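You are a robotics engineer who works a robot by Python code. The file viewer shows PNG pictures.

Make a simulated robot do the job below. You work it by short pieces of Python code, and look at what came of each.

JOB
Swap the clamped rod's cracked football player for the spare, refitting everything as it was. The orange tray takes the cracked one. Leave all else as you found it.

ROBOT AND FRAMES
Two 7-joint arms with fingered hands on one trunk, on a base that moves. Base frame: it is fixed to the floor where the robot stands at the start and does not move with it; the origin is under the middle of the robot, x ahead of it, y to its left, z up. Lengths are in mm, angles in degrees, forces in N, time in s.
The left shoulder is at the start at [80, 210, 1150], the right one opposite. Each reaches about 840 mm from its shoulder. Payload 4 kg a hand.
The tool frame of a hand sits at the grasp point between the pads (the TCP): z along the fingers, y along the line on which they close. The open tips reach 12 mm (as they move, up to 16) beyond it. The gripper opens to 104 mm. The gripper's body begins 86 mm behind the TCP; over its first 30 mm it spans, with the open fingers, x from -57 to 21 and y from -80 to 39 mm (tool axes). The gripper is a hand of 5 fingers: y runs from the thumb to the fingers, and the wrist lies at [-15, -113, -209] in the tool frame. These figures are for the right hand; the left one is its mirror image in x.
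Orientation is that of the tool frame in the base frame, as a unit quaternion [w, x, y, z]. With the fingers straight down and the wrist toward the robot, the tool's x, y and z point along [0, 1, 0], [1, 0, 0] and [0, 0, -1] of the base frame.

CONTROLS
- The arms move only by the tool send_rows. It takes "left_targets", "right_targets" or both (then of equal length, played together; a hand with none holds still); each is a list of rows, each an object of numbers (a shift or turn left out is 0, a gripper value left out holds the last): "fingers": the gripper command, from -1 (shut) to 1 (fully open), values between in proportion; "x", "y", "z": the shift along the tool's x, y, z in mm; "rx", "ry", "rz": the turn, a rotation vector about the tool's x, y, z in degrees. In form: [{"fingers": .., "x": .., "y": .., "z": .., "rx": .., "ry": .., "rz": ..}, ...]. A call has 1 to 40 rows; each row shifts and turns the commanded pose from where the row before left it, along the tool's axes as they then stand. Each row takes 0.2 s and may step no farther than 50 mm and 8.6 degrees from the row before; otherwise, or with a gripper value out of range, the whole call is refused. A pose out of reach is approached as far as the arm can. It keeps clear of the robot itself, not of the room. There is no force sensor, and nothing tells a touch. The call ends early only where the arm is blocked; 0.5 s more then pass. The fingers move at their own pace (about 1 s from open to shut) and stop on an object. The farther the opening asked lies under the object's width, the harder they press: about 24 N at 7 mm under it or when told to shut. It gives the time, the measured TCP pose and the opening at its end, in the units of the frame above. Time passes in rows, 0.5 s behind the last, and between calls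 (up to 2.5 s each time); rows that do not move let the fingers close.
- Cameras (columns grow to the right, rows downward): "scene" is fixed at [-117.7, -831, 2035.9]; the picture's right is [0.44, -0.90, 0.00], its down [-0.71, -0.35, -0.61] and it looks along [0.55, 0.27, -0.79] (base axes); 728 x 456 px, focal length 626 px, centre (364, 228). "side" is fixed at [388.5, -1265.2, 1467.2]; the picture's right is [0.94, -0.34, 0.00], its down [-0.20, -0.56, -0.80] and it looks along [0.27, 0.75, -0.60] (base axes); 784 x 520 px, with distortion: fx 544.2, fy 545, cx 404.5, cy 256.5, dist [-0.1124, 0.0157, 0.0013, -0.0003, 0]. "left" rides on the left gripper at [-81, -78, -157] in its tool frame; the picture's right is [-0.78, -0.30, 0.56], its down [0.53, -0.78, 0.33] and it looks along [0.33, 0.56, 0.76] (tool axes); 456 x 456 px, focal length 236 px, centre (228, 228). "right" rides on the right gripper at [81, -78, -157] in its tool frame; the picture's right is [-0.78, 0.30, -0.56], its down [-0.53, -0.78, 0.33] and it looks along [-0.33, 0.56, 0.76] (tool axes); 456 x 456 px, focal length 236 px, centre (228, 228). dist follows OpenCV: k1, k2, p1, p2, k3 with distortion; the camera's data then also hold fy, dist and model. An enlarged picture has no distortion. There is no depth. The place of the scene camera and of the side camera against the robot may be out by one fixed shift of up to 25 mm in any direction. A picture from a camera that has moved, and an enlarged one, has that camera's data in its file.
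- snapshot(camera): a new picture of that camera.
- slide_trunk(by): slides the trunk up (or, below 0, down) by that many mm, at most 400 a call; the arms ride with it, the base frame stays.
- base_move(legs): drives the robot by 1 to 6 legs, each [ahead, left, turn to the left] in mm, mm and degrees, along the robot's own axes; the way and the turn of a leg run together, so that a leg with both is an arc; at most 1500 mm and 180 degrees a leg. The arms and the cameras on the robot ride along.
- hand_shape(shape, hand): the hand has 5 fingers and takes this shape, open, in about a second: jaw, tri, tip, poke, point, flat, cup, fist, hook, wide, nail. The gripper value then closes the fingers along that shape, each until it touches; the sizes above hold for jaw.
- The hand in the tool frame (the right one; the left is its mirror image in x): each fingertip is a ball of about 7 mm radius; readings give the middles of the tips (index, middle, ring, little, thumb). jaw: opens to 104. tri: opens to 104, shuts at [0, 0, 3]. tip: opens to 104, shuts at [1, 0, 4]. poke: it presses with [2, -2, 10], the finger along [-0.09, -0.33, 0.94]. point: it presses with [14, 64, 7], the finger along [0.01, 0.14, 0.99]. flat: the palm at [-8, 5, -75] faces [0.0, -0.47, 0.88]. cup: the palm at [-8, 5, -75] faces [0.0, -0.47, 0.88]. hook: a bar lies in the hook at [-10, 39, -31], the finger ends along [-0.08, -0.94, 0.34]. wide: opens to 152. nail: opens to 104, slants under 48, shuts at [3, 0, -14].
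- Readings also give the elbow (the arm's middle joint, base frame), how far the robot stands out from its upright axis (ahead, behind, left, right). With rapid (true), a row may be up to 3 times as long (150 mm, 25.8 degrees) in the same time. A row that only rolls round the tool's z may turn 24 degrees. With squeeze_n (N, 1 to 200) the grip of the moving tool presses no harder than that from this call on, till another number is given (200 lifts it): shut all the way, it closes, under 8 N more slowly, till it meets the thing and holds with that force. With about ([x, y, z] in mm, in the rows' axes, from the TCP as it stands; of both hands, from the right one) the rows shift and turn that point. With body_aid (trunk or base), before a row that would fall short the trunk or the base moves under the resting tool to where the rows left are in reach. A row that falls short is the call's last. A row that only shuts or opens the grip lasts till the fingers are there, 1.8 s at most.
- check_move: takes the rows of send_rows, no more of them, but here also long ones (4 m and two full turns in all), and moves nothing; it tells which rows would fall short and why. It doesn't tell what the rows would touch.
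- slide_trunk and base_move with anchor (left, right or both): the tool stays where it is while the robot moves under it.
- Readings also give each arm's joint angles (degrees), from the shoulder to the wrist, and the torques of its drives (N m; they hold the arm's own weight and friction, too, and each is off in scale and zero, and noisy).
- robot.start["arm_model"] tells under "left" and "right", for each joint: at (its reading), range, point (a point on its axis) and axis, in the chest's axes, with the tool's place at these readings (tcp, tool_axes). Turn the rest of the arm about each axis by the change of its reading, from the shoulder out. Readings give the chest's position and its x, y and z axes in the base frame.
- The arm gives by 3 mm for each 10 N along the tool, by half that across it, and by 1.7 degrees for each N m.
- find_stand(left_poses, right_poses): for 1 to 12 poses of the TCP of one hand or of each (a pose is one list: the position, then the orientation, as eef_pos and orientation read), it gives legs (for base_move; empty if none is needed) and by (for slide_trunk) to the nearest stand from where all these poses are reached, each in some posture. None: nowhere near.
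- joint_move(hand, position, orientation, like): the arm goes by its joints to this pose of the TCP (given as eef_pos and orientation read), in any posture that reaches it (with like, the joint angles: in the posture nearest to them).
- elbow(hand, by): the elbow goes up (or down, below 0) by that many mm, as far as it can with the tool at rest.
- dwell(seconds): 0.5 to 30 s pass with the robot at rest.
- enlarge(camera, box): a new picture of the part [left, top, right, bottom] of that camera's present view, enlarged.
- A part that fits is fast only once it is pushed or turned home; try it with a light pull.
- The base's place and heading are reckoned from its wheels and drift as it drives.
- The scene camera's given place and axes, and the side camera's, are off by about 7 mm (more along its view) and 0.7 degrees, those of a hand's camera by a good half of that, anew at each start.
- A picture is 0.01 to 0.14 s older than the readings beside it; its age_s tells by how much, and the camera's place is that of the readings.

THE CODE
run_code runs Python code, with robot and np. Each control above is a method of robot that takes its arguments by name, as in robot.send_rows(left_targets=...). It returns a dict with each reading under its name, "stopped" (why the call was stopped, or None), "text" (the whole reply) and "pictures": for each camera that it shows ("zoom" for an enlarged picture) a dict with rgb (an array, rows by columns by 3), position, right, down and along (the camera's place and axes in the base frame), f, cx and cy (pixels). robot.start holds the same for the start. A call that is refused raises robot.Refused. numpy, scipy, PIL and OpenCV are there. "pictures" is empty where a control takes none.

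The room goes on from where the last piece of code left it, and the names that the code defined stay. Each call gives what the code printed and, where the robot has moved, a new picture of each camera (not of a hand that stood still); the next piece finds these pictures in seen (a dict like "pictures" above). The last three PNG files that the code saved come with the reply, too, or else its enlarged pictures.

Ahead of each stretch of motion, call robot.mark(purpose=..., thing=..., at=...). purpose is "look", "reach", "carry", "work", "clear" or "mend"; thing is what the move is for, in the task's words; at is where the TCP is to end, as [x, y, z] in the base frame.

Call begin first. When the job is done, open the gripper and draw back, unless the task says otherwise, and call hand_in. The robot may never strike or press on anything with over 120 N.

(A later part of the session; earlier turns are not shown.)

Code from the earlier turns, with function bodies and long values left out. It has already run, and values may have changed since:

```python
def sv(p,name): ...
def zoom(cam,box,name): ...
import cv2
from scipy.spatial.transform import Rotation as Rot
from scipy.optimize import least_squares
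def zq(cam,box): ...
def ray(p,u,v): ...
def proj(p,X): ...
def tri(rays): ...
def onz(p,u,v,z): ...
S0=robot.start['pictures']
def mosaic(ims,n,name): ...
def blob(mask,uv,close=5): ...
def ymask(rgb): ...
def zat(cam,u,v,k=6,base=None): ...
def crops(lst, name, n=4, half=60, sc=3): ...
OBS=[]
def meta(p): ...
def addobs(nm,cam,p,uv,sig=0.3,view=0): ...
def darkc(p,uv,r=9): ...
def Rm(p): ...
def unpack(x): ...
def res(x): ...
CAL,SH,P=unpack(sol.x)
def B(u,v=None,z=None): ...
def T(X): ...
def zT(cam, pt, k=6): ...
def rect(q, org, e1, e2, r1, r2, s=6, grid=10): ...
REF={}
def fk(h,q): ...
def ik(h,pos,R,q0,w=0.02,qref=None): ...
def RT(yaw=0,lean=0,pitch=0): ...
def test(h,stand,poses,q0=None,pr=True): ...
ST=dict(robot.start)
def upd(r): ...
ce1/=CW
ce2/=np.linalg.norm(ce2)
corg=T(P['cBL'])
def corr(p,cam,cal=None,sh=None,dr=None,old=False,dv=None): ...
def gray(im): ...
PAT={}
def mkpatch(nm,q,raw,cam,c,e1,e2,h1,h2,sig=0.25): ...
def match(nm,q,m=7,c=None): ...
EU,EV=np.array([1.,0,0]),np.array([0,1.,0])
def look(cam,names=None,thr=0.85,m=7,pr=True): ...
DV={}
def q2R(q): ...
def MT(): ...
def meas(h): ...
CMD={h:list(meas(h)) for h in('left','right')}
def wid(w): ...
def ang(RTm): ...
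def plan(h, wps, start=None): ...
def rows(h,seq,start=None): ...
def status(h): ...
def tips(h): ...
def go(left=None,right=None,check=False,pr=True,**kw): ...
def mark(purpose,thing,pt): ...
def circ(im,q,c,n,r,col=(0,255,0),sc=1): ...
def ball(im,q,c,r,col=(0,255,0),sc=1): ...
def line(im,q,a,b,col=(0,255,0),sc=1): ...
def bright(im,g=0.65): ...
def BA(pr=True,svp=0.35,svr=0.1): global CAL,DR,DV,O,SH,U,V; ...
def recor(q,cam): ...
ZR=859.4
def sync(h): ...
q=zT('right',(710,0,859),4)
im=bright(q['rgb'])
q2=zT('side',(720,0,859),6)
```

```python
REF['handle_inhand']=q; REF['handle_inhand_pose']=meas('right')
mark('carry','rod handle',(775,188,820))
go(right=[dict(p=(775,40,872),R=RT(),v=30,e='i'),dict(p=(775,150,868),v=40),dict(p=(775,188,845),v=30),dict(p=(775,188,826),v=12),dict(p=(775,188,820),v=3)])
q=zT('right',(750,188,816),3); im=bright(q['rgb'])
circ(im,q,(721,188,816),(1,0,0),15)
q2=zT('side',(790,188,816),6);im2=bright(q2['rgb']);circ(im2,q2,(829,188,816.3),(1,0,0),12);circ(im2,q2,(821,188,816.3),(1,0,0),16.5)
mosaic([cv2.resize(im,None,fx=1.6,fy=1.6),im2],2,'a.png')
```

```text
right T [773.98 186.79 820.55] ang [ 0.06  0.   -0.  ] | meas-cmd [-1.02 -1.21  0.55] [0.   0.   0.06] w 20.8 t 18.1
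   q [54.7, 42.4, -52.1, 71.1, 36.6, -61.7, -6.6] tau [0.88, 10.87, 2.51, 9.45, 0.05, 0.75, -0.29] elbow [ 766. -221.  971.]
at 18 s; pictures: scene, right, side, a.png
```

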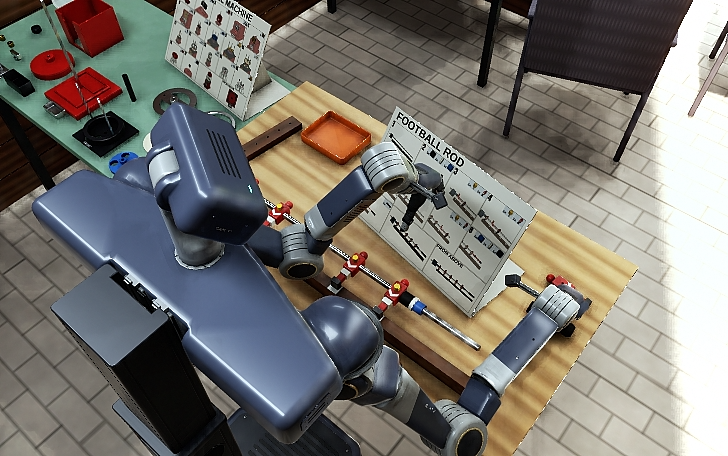

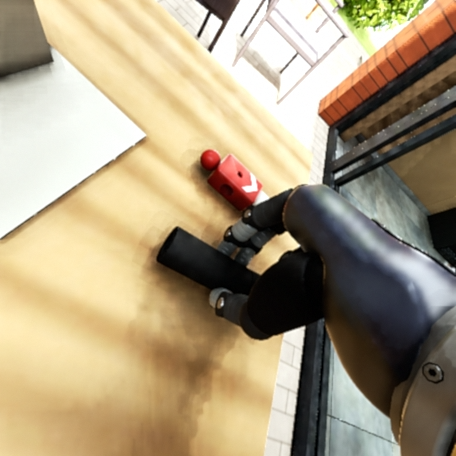

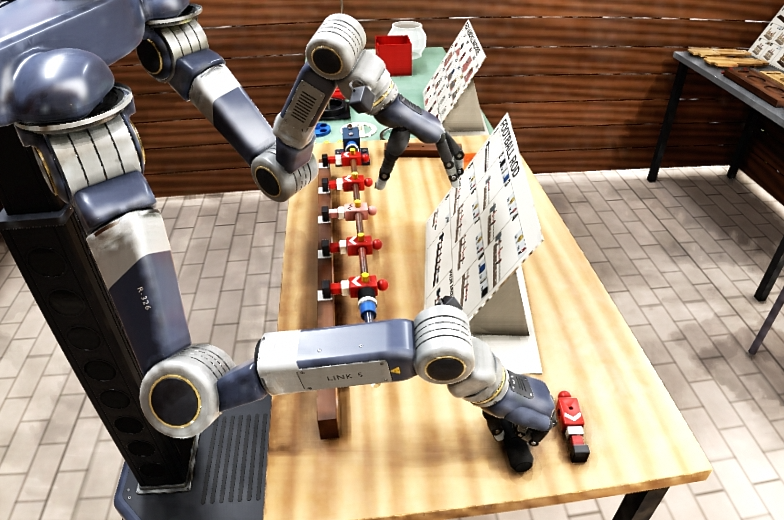

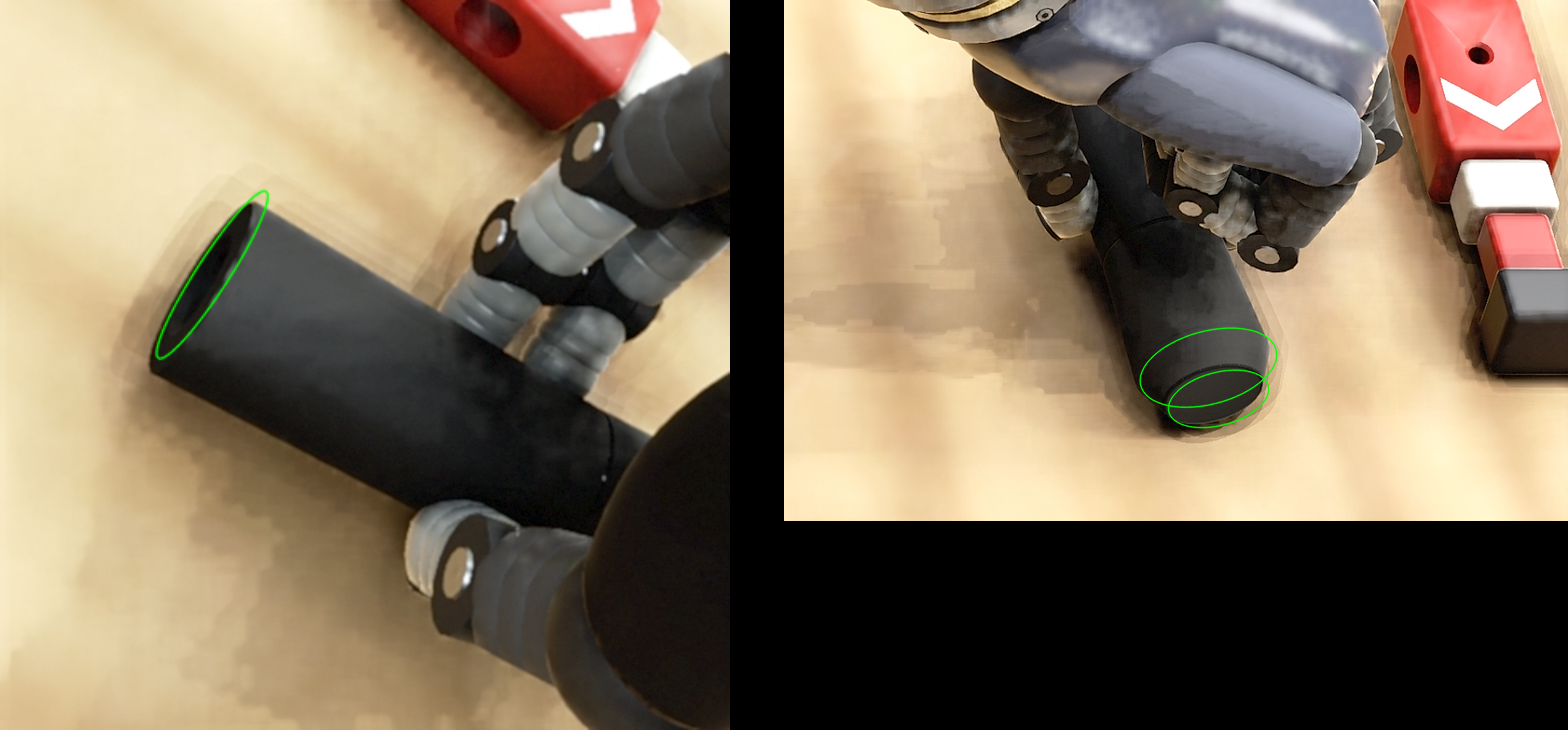

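```python
look('right',pr=False)
go(right=[dict(d=(0,0,-1.2),n=1),dict(w=18,n=1),dict(w=30,n=4),dict(w=42,n=3)])
q=zT('right',(750,188,816),3); im=bright(q['rgb'])
circ(im,q,(720,186.5,815),(1,0,0),15)
q2=zT('side',(790,188,816),6);im2=bright(q2['rgb']);circ(im2,q2,(828,186.5,816.3),(1,0,0),12);circ(im2,q2,(820,186.5,816.3),(1,0,0),16.5)
mosaic([cv2.resize(im,None,fx=1.6,fy=1.6),im2],2,'a.png')
```

```text
right T [773.55 187.31 818.45] ang [ 0.06  0.09 -0.07] | meas-cmd [-1.45 -0.69 -0.35] [0.07 0.09 0.06] w 40.9 t 20.4
   q [54.6, 42.3, -52.1, 70.8, 36.6, -61.5, -6.7] tau [0.43, 11.07, 2.73, 8.95, 0.09, 0.66, -0.28] elbow [ 765. -223.  970.]
at 20 s; pictures: scene, right, side, a.png
```

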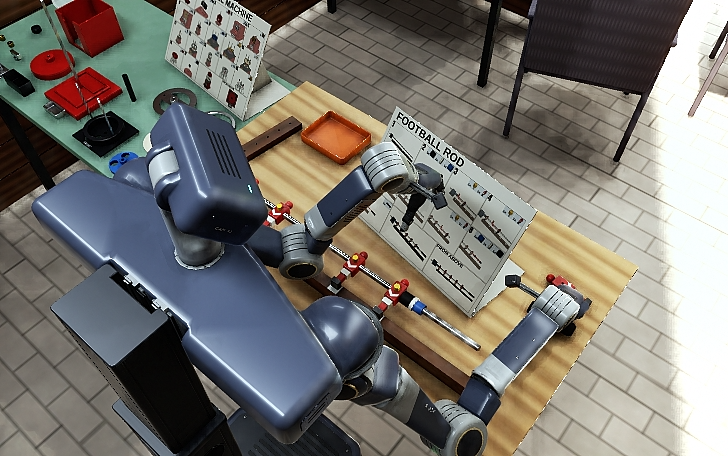

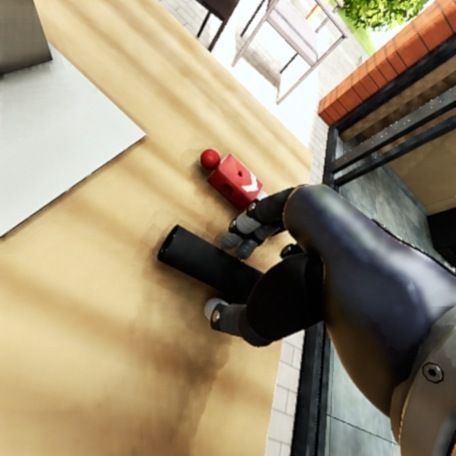

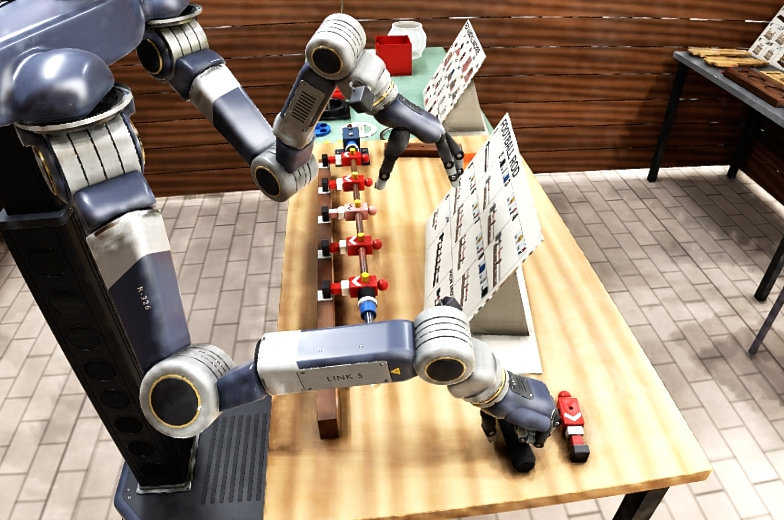

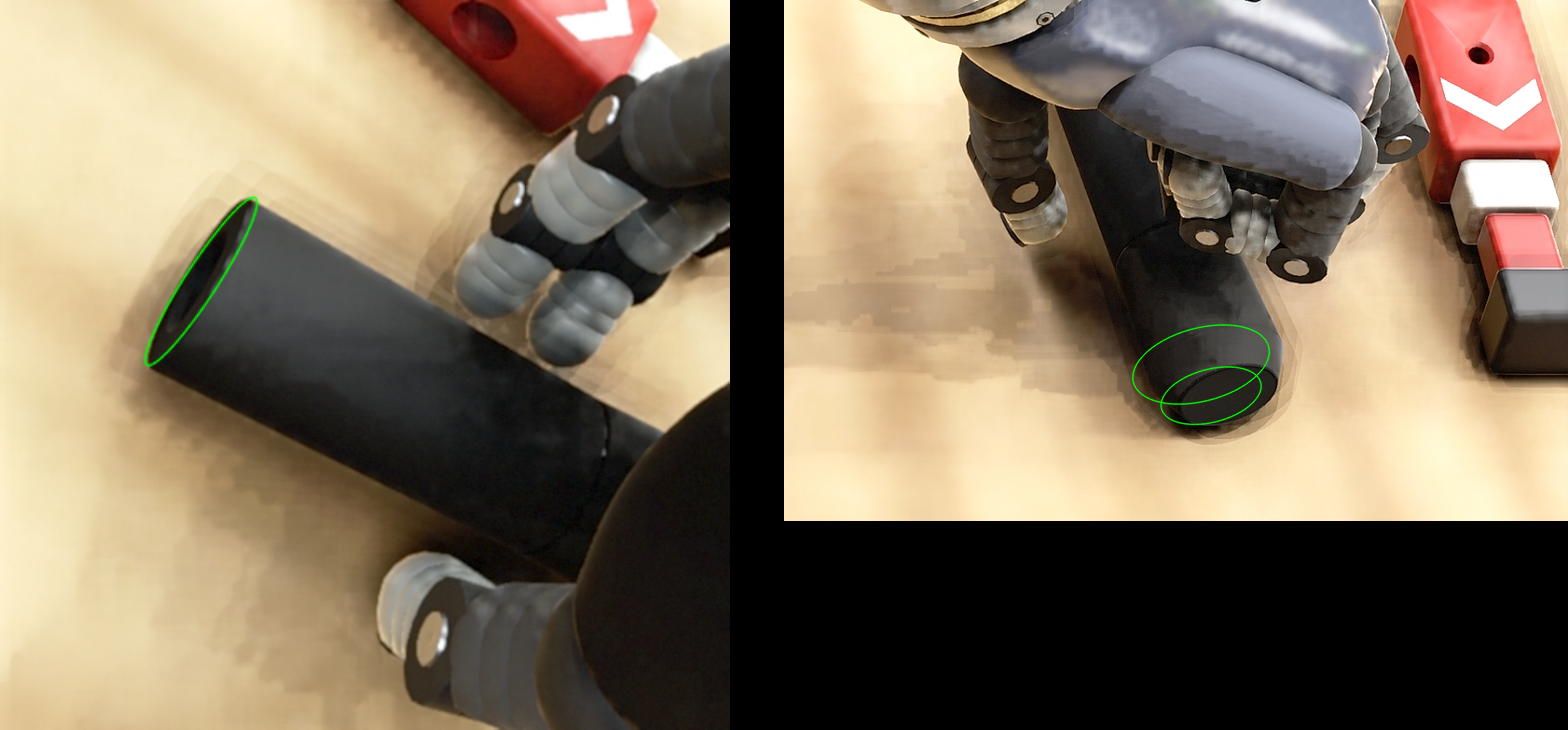

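```python
q3=zT('side',(790,188,816),6);im3=bright(q3['rgb']);circ(im3,q3,(828,186.5,816.3),(1,0,0),12);circ(im3,q3,(820,186.5,816.3),(1,0,0),16.5)
mosaic([im2,im3],2,'a.png')
print(robot.snapshot(camera='side')['t'])
```

```text
Traceback (most recent call last):
  File "code27", line 3, in <module>
    print(robot.snapshot(camera='side')['t'])
          ~~~~~~~~~~~~~~~~~~~~~~~~~~~~~^^^^^
KeyError: 't'
at 20 s; pictures: a.png
```

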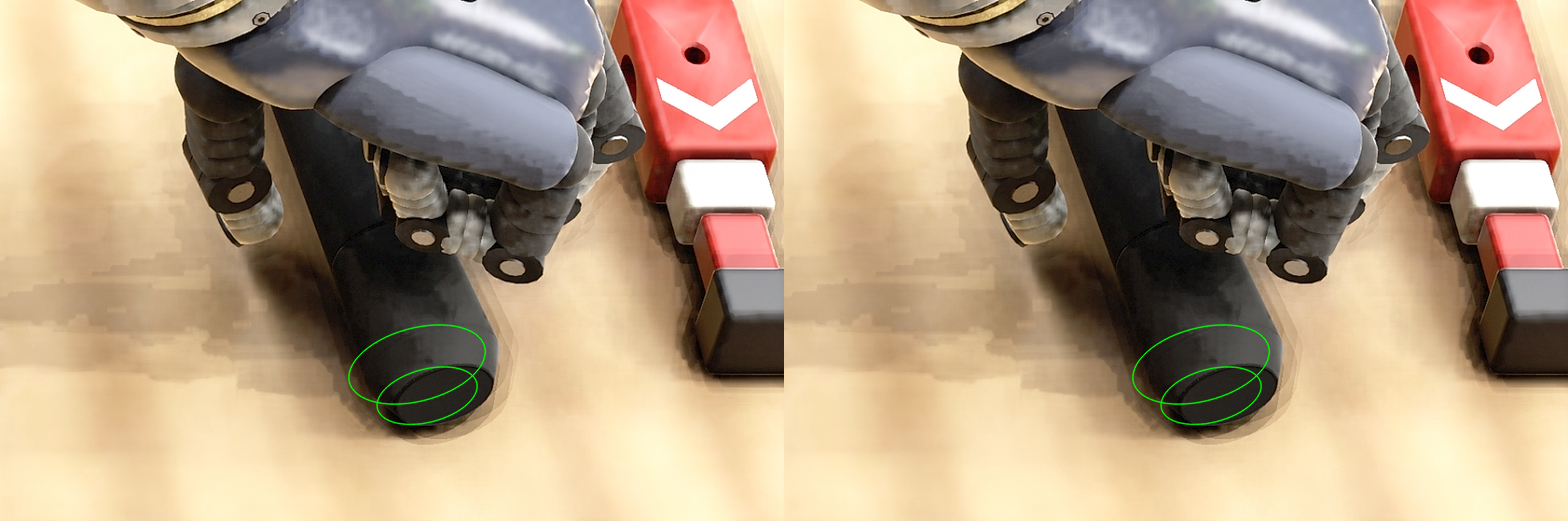

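```python
mark('clear','rod handle',(775,150,900))
go(right=[dict(d=(0,0,35),v=18),dict(p=(775,150,900),v=30)])
mark('reach','pin of the outer player',(480.2,0,884))
upd(robot.hand_shape(shape='tip',hand='left')); print(ST['left_fingertips'])
sync('left')
W=[dict(p=(480,0,915),R=RT(),w=36,e='io',v=35)]
go(left=W); print(ST['left_fingertips'])
look('left');BA()
tp=tips('left'); ims=[]
for c,pt,k in[('left',(480,0,895),4),('side',(480,0,895),6),('scene',(480,0,895),6)]:
    q=zT(c,pt,k); im=bright(q['rgb'])
    for t in tp: ball(im,q,t,7)
    ims.append(im)
mosaic(ims,2,'a.png')
```

```text
right T [773.76 148.98 900.35] ang [-0.1  -0.05 -0.25] | meas-cmd [-1.24 -1.02  0.35] [ 0.25 -0.05 -0.1 ] w 41.6 t 21.7
   q [60.7, 44.7, -51.0, 86.5, 38.5, -76.2, -2.9] tau [-0.06, 10.5, 3.21, 7.7, 0.13, 0.57, -0.31] elbow [ 784. -234.  977.]
[[-0.1, 57.6, 1.2], [8.9, -4.2, -42.5], [25.5, -6.1, -51.9], [36.3, -9.2, -57.3], [-0.5, -59.1, 2.2]]
left T [478.95  -1.65 918.05] ang [-0.1   0.07  0.09] | meas-cmd [-1.05 -1.65  3.05] [-0.09  0.07 -0.1 ] w 35.2 t 25.1
   q [-44.2, 28.5, -12.5, 100.3, -25.0, -104.7, 44.8] tau [0.61, 9.05, -0.01, 4.38, -0.63, 0.55, -0.01] elbow [ 268. -224.  924.]
[[-1.0, 23.8, 3.8], [9.0, -3.7, -46.8], [25.8, -6.5, -55.4], [35.7, -8.1, -61.9], [-0.4, -25.7, 3.4]]
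left 7 {'c3': (0.99, [-1.3, -1.6]), 'c8': (0.99, [-1.1, -1.8]), 'cF': (0.98, [-1.3, -1.9]), 'cV': (0.98, [-1.2, -1.9]), 'cA': (0.99, [-1.3, -1.9]), 'cB': (0.99, [-1.2, -2.0]), 'cC': (0.99, [-1.4, -1.9]), 'cD': (0.99, [-1.3, -1.8]), 'cE': (0.99, [-1.1, -1.9]), 'cG': (0.91, [-1.2, -2.0]), 'cI': (1.0, [-1.3, -1.5]), 'c2': (0.99, [-1.5, -1.5]), 'cJ': (0.99, [-1.2, -1.8]), 'chev4': (0.99, [-0.1, -1.5]), 'chev5': (0.98, [-0.6, -1.4])}
chi2 57.3 dof 217 max 2.1 spacing 120.01 O [ 686.62 -103.11    1.26] ang -12.97 DR [-0.87 -1.62 -0.16] sd pin5 [0.67 0.67 0.74]
  left [-0.49  0.63 -4.87  0.35  0.09 -0.01] [0.69 0.69 0.74 0.09 0.09 0.09]
  right [-2.11 -1.61  1.79 -0.11  0.01 -0.12] [0.6  0.58 0.72 0.09 0.07 0.09]
  last views {('right', 6): array([-0.39, -0.02, -0.35,  0.01,  0.03, -0.02]), ('left', 7): array([ 0.33, -0.72,  0.72, -0.09, -0.04, -0.06])}
at 25 s; pictures: scene, right, left, side, a.png
```

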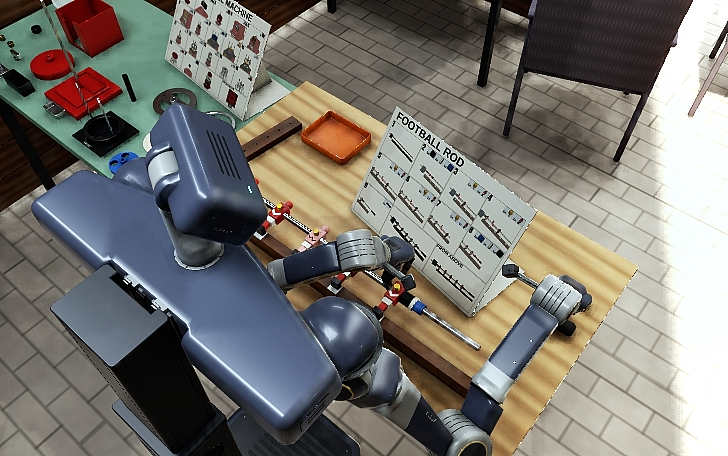

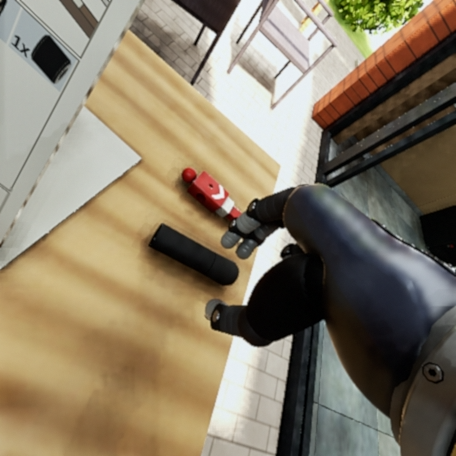

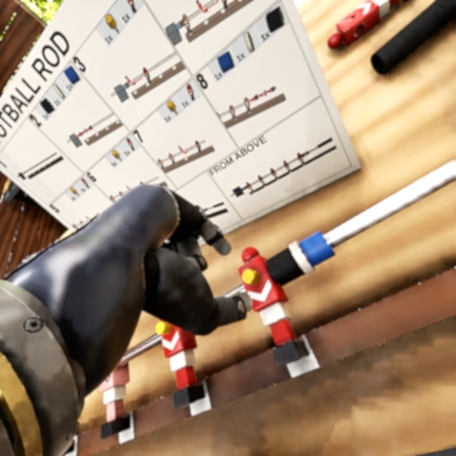

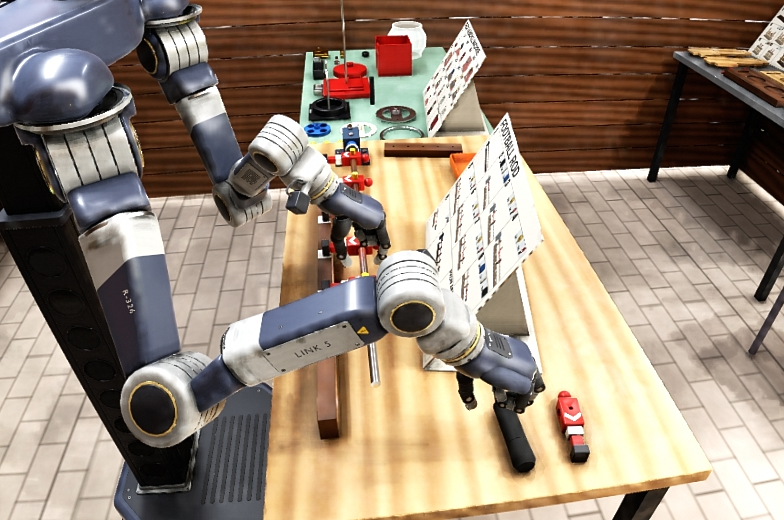

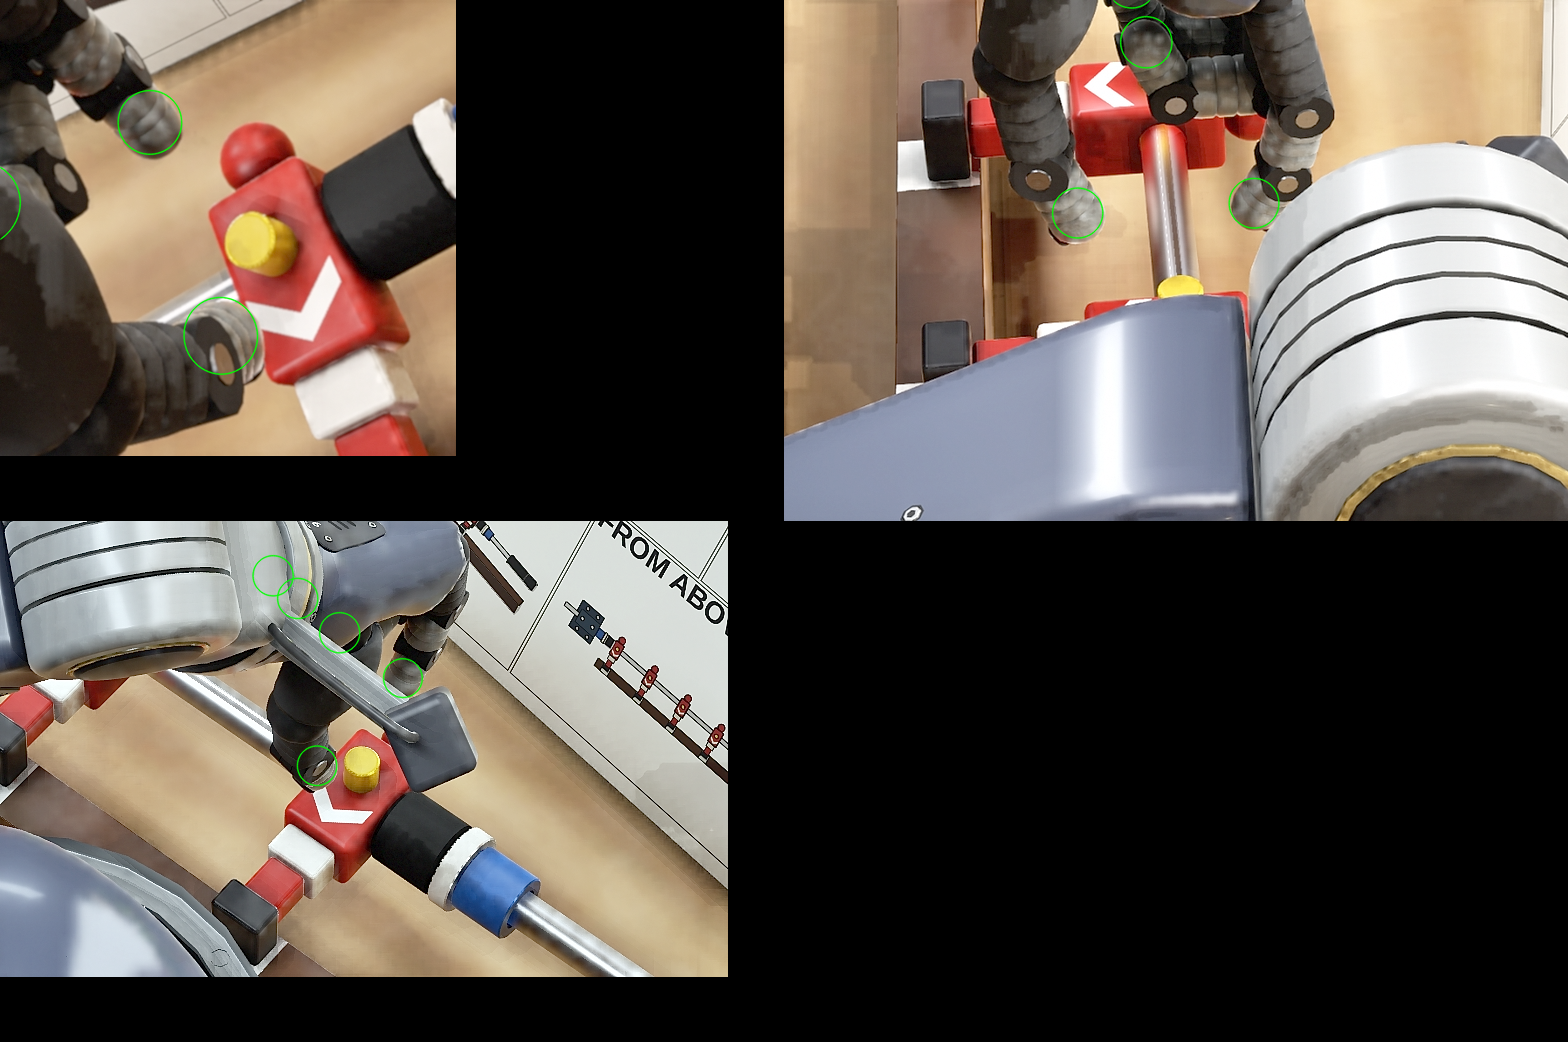

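```python
CUR={'left':None,'right':None}
def upd(r):
    for k,v in r.items():
        if k not in('pictures','text'): ST[k]=v
    CUR['left']=CUR['right']=None
    if r.get('stopped'): print('STOPPED:',r['stopped'])
    return r
def zT(cam,pt,k=6):
    base=S0[cam] if cam in('scene','side') else robot.snapshot(camera=cam)['pictures'][cam]
    u,v=proj(corr(base,cam),B(pt))
    p=zat(cam,u,v,k); q=corr(p,cam,dv=CUR.get(cam)); q['raw']=meta(p); q['dv']=CUR.get(cam); return q
STATIC=[n for n in PAT]+['hole%d'%i for i in range(1,6)]
EST={}
def est(h,ba=False,keep=True,do_sync=True):
    n0=len(OBS); vw=look(h,STATIC,thr=0.93,pr=False); ob=OBS[n0:]
    p,R=meas(h)
    if len(ob):
        def f(dv):
            r=[]
            for nm,c,_,pm,uv,s in ob:
                q=corr(pm,h,dv=dv); r+=list((proj(q,P[nm])-uv)*((P[nm]-q['position'])@q['along'])/q['f']/0.2)
            return np.concatenate([r,dv/([0.55]*3+[0.1]*3)])
        s=least_squares(f,np.zeros(6),loss='soft_l1',f_scale=2); dv=s.x
        if ba: BA(svp=0.55); dv=DV[h,vw]
        CUR[h]=dv; q=corr(ob[0][3],h); t=q['position']+q['along']*180
        Rv=Rot.from_rotvec(np.radians(dv[3:])).as_matrix(); p=t+Rv@(p-t)+dv[:3]; R=Rv@R
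        print(' est',h,len(ob),'pts dv',dv,'res %.2f'%(np.abs(s.fun[:-6]).max()*0.2),end=' ')
    else: print(' est',h,'no points',end=' ')
    if not keep: del OBS[n0:]
    print('T',T(p),'ang',ang(MT().T@R),'est-cmd',MT().T@(p-CMD[h][0]))
    EST[h]=(p,R)
    if do_sync: CMD[h]=[p,R]
    return T(p),MT().T@R
est('left',ba=True,keep=True)
go(left=[dict(p=(479.6,0.5,884.8),R=RT(),w=26,v=12,e='o')])
est('left',keep=False,do_sync=False); print(ST['left_fingertips'])
tp=tips('left'); ims=[]
for c,pt,k in[('left',(480,0,882),6),('side',(480,0,882),6)]:
    q=zT(c,pt,k); im=bright(q['rgb'])
    for t in tp: ball(im,q,t,7)
    ims.append(im)
mosaic(ims,2,'a.png')
```

```text
chi2 123.5 dof 247 max 5.9 spacing 120.00 O [ 685.91 -103.24    1.38] ang -12.90 DR [-0.96 -1.8  -0.07] sd pin5 [0.69 0.68 0.74]
  left [-0.63  0.98 -4.87  0.45  0.12 -0.01] [0.69 0.7  0.77 0.1  0.08 0.1 ]
  right [-2.03 -1.41  1.84 -0.08 -0.   -0.12] [0.64 0.62 0.76 0.09 0.08 0.1 ]
  last views {('left', 7): array([ 0.21, -0.74,  0.64, -0.05, -0.01, -0.03]), ('left', 8): array([ 0.29,  0.11,  0.18, -0.25, -0.15, -0.34])}
 est left 15 pts dv [ 0.29  0.11  0.18 -0.25 -0.15 -0.34] res 1.98 T [478.68  -1.05 917.76] ang [-0.51 -0.14 -0.11] est-cmd [-1.26 -1.19  3.08]
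left T [479.7   -0.1  883.62] ang [0.31 0.14 0.18] | meas-cmd [ 0.1  -0.6  -1.18] [-0.18  0.14  0.31] w 23.8 t 26.4
   q [-44.0, 24.9, -12.7, 97.7, -25.4, -99.4, 47.8] tau [0.16, 8.86, 0.23, 4.46, -0.54, 0.3, -0.01] elbow [ 250. -240.  919.]
 est left 11 pts dv [-0.56 -0.9  -0.54 -0.08 -0.02  0.01] res 0.06 T [480.73  -0.43 883.04] ang [0.33 0.07 0.14] est-cmd [ 1.13 -0.93 -1.76]
[[-0.8, 18.8, 4.2], [9.0, -4.3, -47.4], [25.8, -6.5, -55.4], [36.9, -8.5, -61.9], [0.2, -19.2, 3.1]]
at 26 s; pictures: scene, left, side, a.png
```

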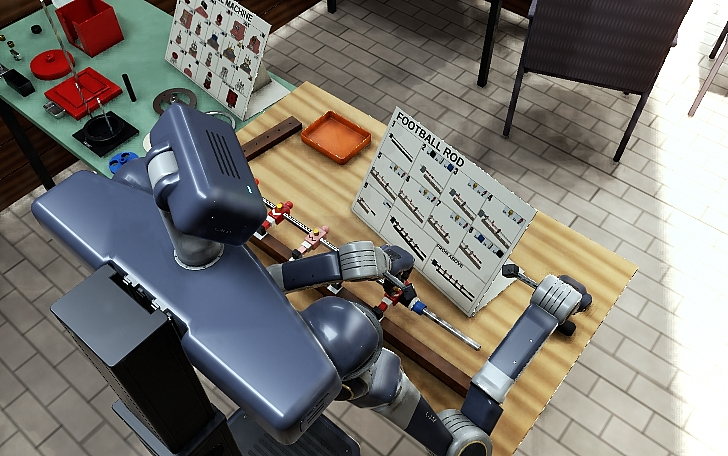

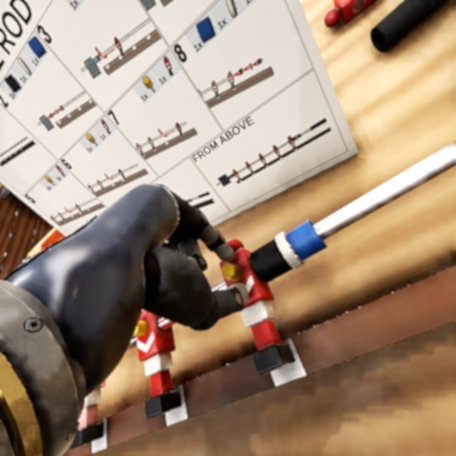

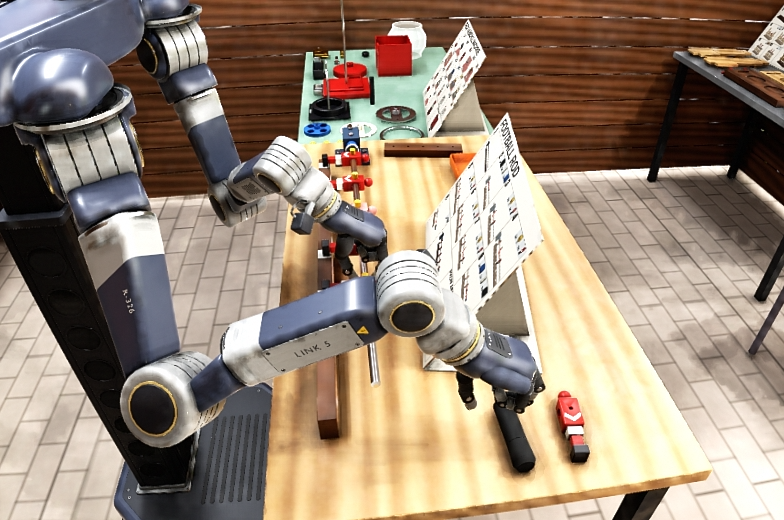

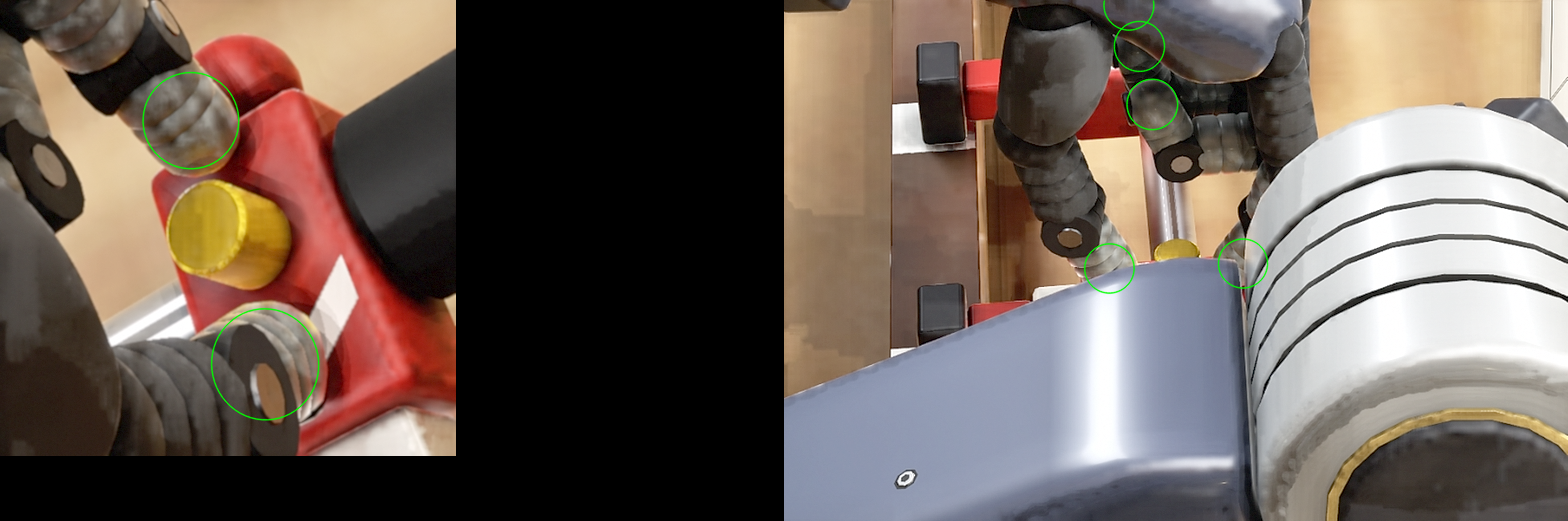

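```python
for vw in(7,8):
    for nm,c,v,pm,uv,s in OBS:
        if c=='left' and v==vw:
            q=corr(pm,'left',dv=DV['left',7]); print(vw,nm,(proj(q,P[nm])-uv)*((P[nm]-q['position'])@q['along'])/q['f'],pm['position'],pm['along'],pm['age_s'])
```

```text
7 c3 [ 0.01 -0.02] [ 483.4 -630.7 1072.7] [ 0.62  0.2  -0.76] 0.019
7 c8 [-0.02  0.02] [ 483.4 -630.7 1072.7] [ 0.62  0.2  -0.76] 0.019
7 cF [ 0.01 -0.01] [ 483.4 -630.7 1072.7] [ 0.62  0.2  -0.76] 0.019
7 cV [-0.01  0.01] [ 483.4 -630.7 1072.7] [ 0.62  0.2  -0.76] 0.019
7 cA [0.02 0.  ] [ 483.4 -630.7 1072.7] [ 0.62  0.2  -0.76] 0.019
7 cB [-0.02 -0.06] [ 483.4 -630.7 1072.7] [ 0.62  0.2  -0.76] 0.019
7 cC [ 0.   -0.02] [ 483.4 -630.7 1072.7] [ 0.62  0.2  -0.76] 0.019
7 cD [0.02 0.  ] [ 483.4 -630.7 1072.7] [ 0.62  0.2  -0.76] 0.019
7 cE [-0.02  0.01] [ 483.4 -630.7 1072.7] [ 0.62  0.2  -0.76] 0.019
7 cG [-0.06 -0.09] [ 483.4 -630.7 1072.7] [ 0.62  0.2  -0.76] 0.019
7 cI [ 0.01 -0.04] [ 483.4 -630.7 1072.7] [ 0.62  0.2  -0.76] 0.019
7 c2 [ 0.05 -0.02] [ 483.4 -630.7 1072.7] [ 0.62  0.2  -0.76] 0.019
7 cJ [-0.01 -0.  ] [ 483.4 -630.7 1072.7] [ 0.62  0.2  -0.76] 0.019
7 chev4 [0.   0.06] [ 483.4 -630.7 1072.7] [ 0.62  0.2  -0.76] 0.019
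7 chev5 [-0.    0.01] [ 483.4 -630.7 1072.7] [ 0.62  0.2  -0.76] 0.019
8 c3 [ 0.01 -0.02] [ 483.4 -630.7 1072.7] [ 0.62  0.2  -0.76] 0.019
8 c8 [-0.01  0.02] [ 483.4 -630.7 1072.7] [ 0.62  0.2  -0.76] 0.019
8 cF [ 0.01 -0.01] [ 483.4 -630.7 1072.7] [ 0.62  0.2  -0.76] 0.019
8 cV [-0.01  0.01] [ 483.4 -630.7 1072.7] [ 0.62  0.2  -0.76] 0.019
8 cA [0.02 0.  ] [ 483.4 -630.7 1072.7] [ 0.62  0.2  -0.76] 0.019
8 cB [-0.03 -0.06] [ 483.4 -630.7 1072.7] [ 0.62  0.2  -0.76] 0.019
8 cC [ 0.01 -0.02] [ 483.4 -630.7 1072.7] [ 0.62  0.2  -0.76] 0.019
8 cD [0.02 0.  ] [ 483.4 -630.7 1072.7] [ 0.62  0.2  -0.76] 0.019
8 cE [-0.03  0.01] [ 483.4 -630.7 1072.7] [ 0.62  0.2  -0.76] 0.019
8 cI [ 0.02 -0.04] [ 483.4 -630.7 1072.7] [ 0.62  0.2  -0.76] 0.019
8 c2 [ 0.05 -0.02] [ 483.4 -630.7 1072.7] [ 0.62  0.2  -0.76] 0.019
8 cJ [-0.01 -0.  ] [ 483.4 -630.7 1072.7] [ 0.62  0.2  -0.76] 0.019
8 chev4 [-0.    0.05] [ 483.4 -630.7 1072.7] [ 0.62  0.2  -0.76] 0.019
8 chev5 [-0.01  0.  ] [ 483.4 -630.7 1072.7] [ 0.62  0.2  -0.76] 0.019
8 hole5 [ 2.66 -5.01] [ 483.4 -630.7 1072.7] [ 0.62  0.2  -0.76] 0.019
at 26 s; pictures: none, as the robot has not moved
```

```python
OBS[:]=[o for o in OBS if not(o[1]=='left' and o[2]==8)]
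BA(svp=0.55)
STATIC=[n for n in PAT]
def est(h,ba=False,keep=True,do_sync=False,extra=()):
    n0=len(OBS); vw=look(h,STATIC+list(extra),thr=0.93,pr=False); ob=OBS[n0:]; del OBS[n0:]
    p,R=meas(h)
    def f(dv):
        r=[]
        for nm,c,_,pm,uv,s in ob:
            q=corr(pm,h,dv=dv); r+=list((proj(q,P[nm])-uv)*((P[nm]-q['position'])@q['along'])/q['f']/0.15)
        return np.concatenate([r,dv/([0.55]*3+[0.1]*3)])
    while len(ob):
        s=least_squares(f,np.zeros(6),loss='cauchy',f_scale=3); e=np.abs(s.fun[:-6]).reshape(-1,2).max(1)*0.15
        if e.max()<0.9: break
        print(' drop',ob[e.argmax()][0],e.max()); ob.pop(int(e.argmax()))
    if len(ob):
        dv=s.x
        if keep: OBS.extend(ob)
        if ba and keep: BA(svp=0.55); dv=DV[h,vw]
        CUR[h]=dv; q=corr(ob[0][3],h); t=q['position']+q['along']*180
        Rv=Rot.from_rotvec(np.radians(dv[3:])).as_matrix(); p=t+Rv@(p-t)+dv[:3]; R=Rv@R
        print(' est',h,len(ob),'pts dv',dv,'res %.2f'%e.max(),end=' ')
    else: print(' est',h,'no points',end=' ')
    print('T',T(p),'ang',ang(MT().T@R),'est-cmd',MT().T@(p-CMD[h][0]))
    EST[h]=(p,R)
    if do_sync: CMD[h]=[p,R]
    return T(p),MT().T@R
est('left',do_sync=True)
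STATIC.remove('chev5')
mark('work','pin of the outer player',(480,0,925))
go(left=[dict(p=(479.8,0.1,884.5),R=RT(),w=20,n=1),dict(w=0,n=1)])
est('left',keep=False); print(ST['left_fingertips'])
qa=zT('left',(480,0,882),6)
go(left=[dict(d=(0,0,14),v=2.5),dict(d=(0,0,26),v=7)])
est('left',keep=False); print(ST['left_fingertips'])
qb=zT('left',(480,0,910),6);qc=zT('scene',(480,0,900),6);qd=zT('side',(480,0,900),6)
mosaic([bright(q['rgb']) for q in(qa,qb,qc,qd)],2,'a.png')
```

```text
chi2 41.8 dof 217 max 1.6 spacing 120.00 O [ 686.76 -103.24    1.25] ang -12.98 DR [-0.81 -1.72 -0.18] sd pin5 [0.7  0.68 0.75]
  left [-0.35  0.56 -4.8   0.35  0.09 -0.  ] [0.75 0.75 0.8  0.1  0.09 0.1 ]
  right [-2.04 -1.56  1.87 -0.11 -0.01 -0.11] [0.64 0.62 0.76 0.1  0.08 0.1 ]
  last views {('right', 6): array([-0.5 , -0.01, -0.48,  0.01,  0.02, -0.01]), ('left', 7): array([ 0.38, -0.76,  0.84, -0.06, -0.02, -0.04])}
 est left 11 pts dv [-0.41 -0.88 -0.39 -0.11 -0.04  0.  ] res 0.04 T [480.88  -0.46 883.29] ang [0.39 0.04 0.11] est-cmd [ 1.09 -0.77 -1.63]
left T [478.82  -1.04 884.25] ang [0.32 0.14 0.18] | meas-cmd [-0.98 -1.14 -0.25] [-0.18  0.14  0.32] w 18.2 t 27.5
   q [-43.9, 24.8, -12.6, 97.9, -25.4, -99.4, 47.5] tau [0.67, 9.29, 0.51, 4.85, -0.82, 0.45, -0.02] elbow [ 251. -241.  919.]
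 est left 11 pts dv [ 0.8  -0.31 -0.74 -0.   -0.04 -0.02] res 0.06 T [478.93  -0.17 883.5 ] ang [0.3  0.15 0.14] est-cmd [-0.87 -0.27 -1.  ]
[[-1.6, 11.3, 2.2], [7.6, -4.3, -54.4], [25.0, -7.3, -62.0], [36.1, -7.2, -67.2], [-0.5, -11.3, 1.0]]
left T [477.92  -1.14 923.55] ang [0.32 0.14 0.18] | meas-cmd [-1.88 -1.24 -0.95] [-0.18  0.14  0.32] w 0.4 t 30.0
   q [-44.3, 30.0, -12.4, 100.2, -25.1, -106.3, 44.5] tau [0.32, 9.94, 0.27, 4.17, -0.58, 0.53, 0.07] elbow [ 273. -222.  932.]
 est left 15 pts dv [ 0.9  -0.45 -0.91 -0.02 -0.11  0.06] res 0.09 T [478.18  -0.14 922.6 ] ang [0.37 0.14 0.07] est-cmd [-1.62 -0.24 -1.9 ]
[[-4.1, -9.8, -1.4], [7.7, -2.2, -51.3], [25.1, -6.3, -60.6], [35.9, -7.6, -64.9], [5.5, 6.0, -1.4]]
at 30 s; pictures: scene, left, side, a.png
```

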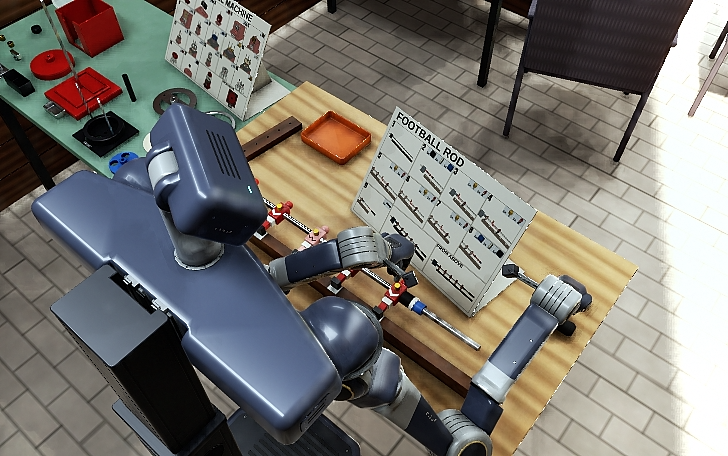

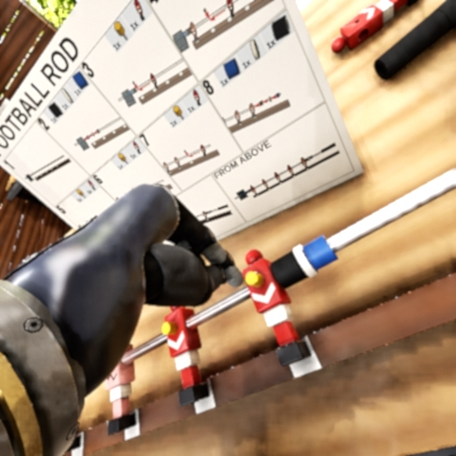

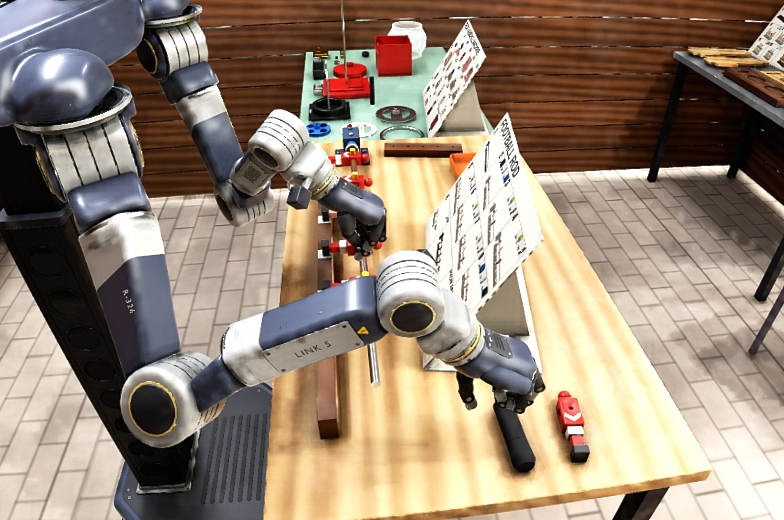

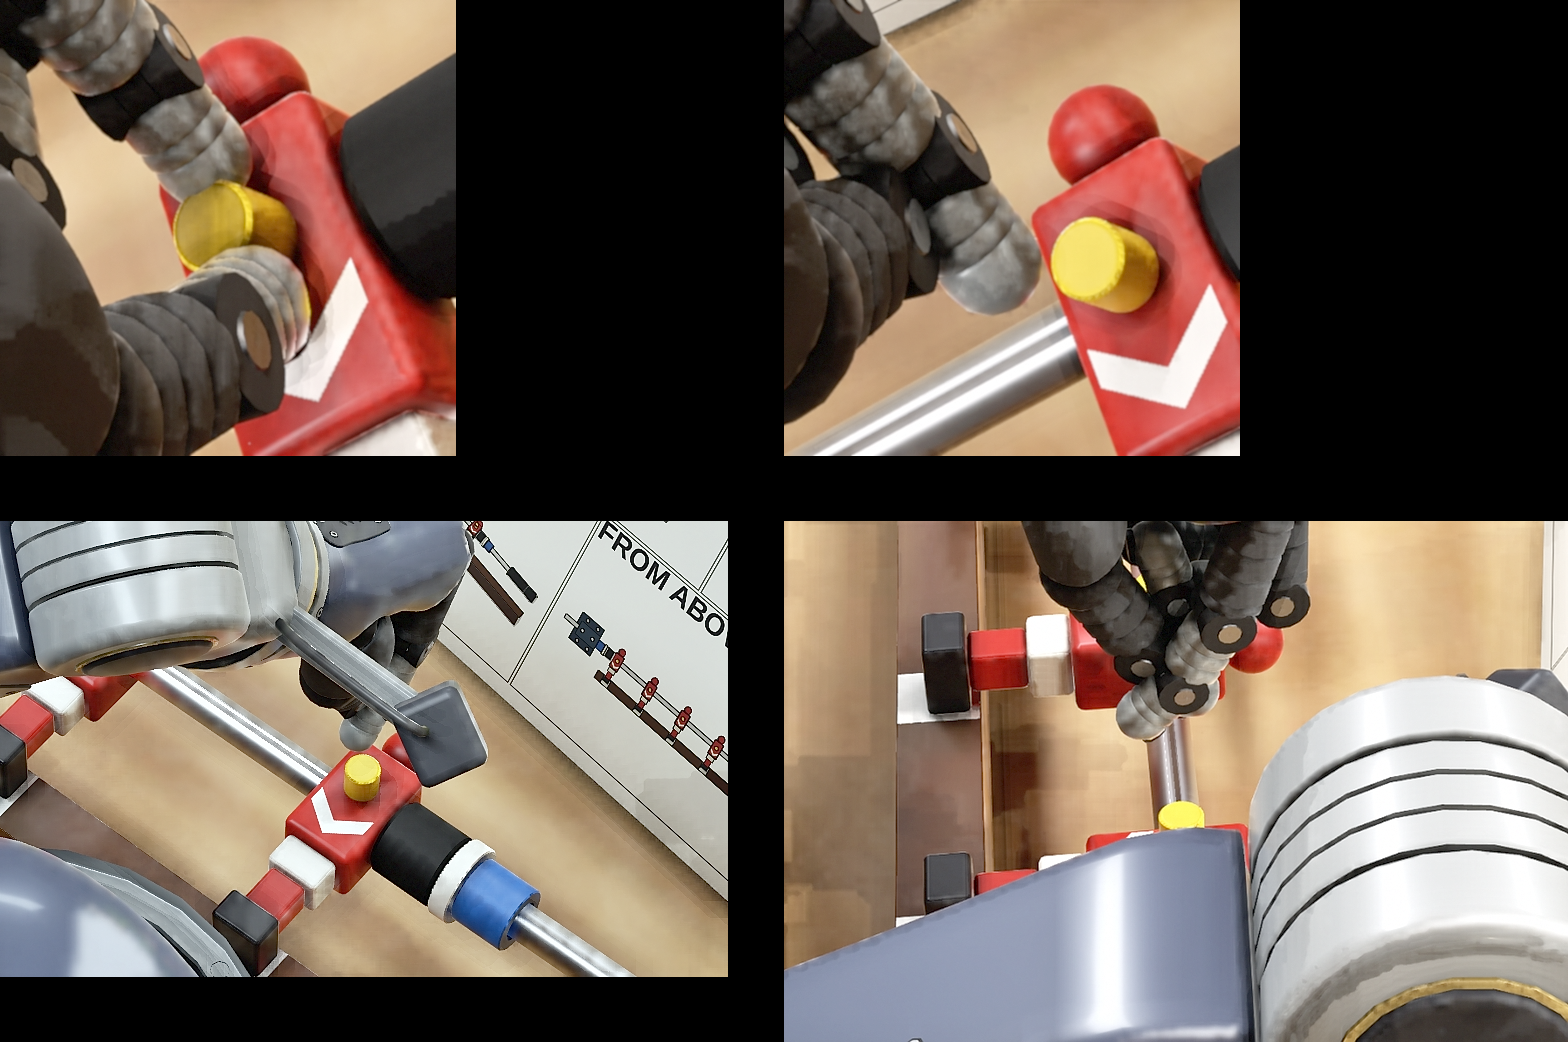

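```python
ims=[]
for a,b in [(272,167),(245,120),(245,205)]:
    c=corg+a*ce1+b*ce2; q=zT('left',c,6); ims.append(rect(q,c,ce1,ce2,(-25,25),(-20,20),10,0))
q=zT('scene',(500,-20,860))
ims+= [rect(recor(REF['p5','scene'],'scene'),(0,0,859.4),EU,EV,(470,570),(-40,40),5),rect(q,(0,0,859.4),EU,EV,(470,570),(-40,40),5)]
mosaic(ims,3,'a.png')
```

```text
at 30 s; pictures: a.png
```

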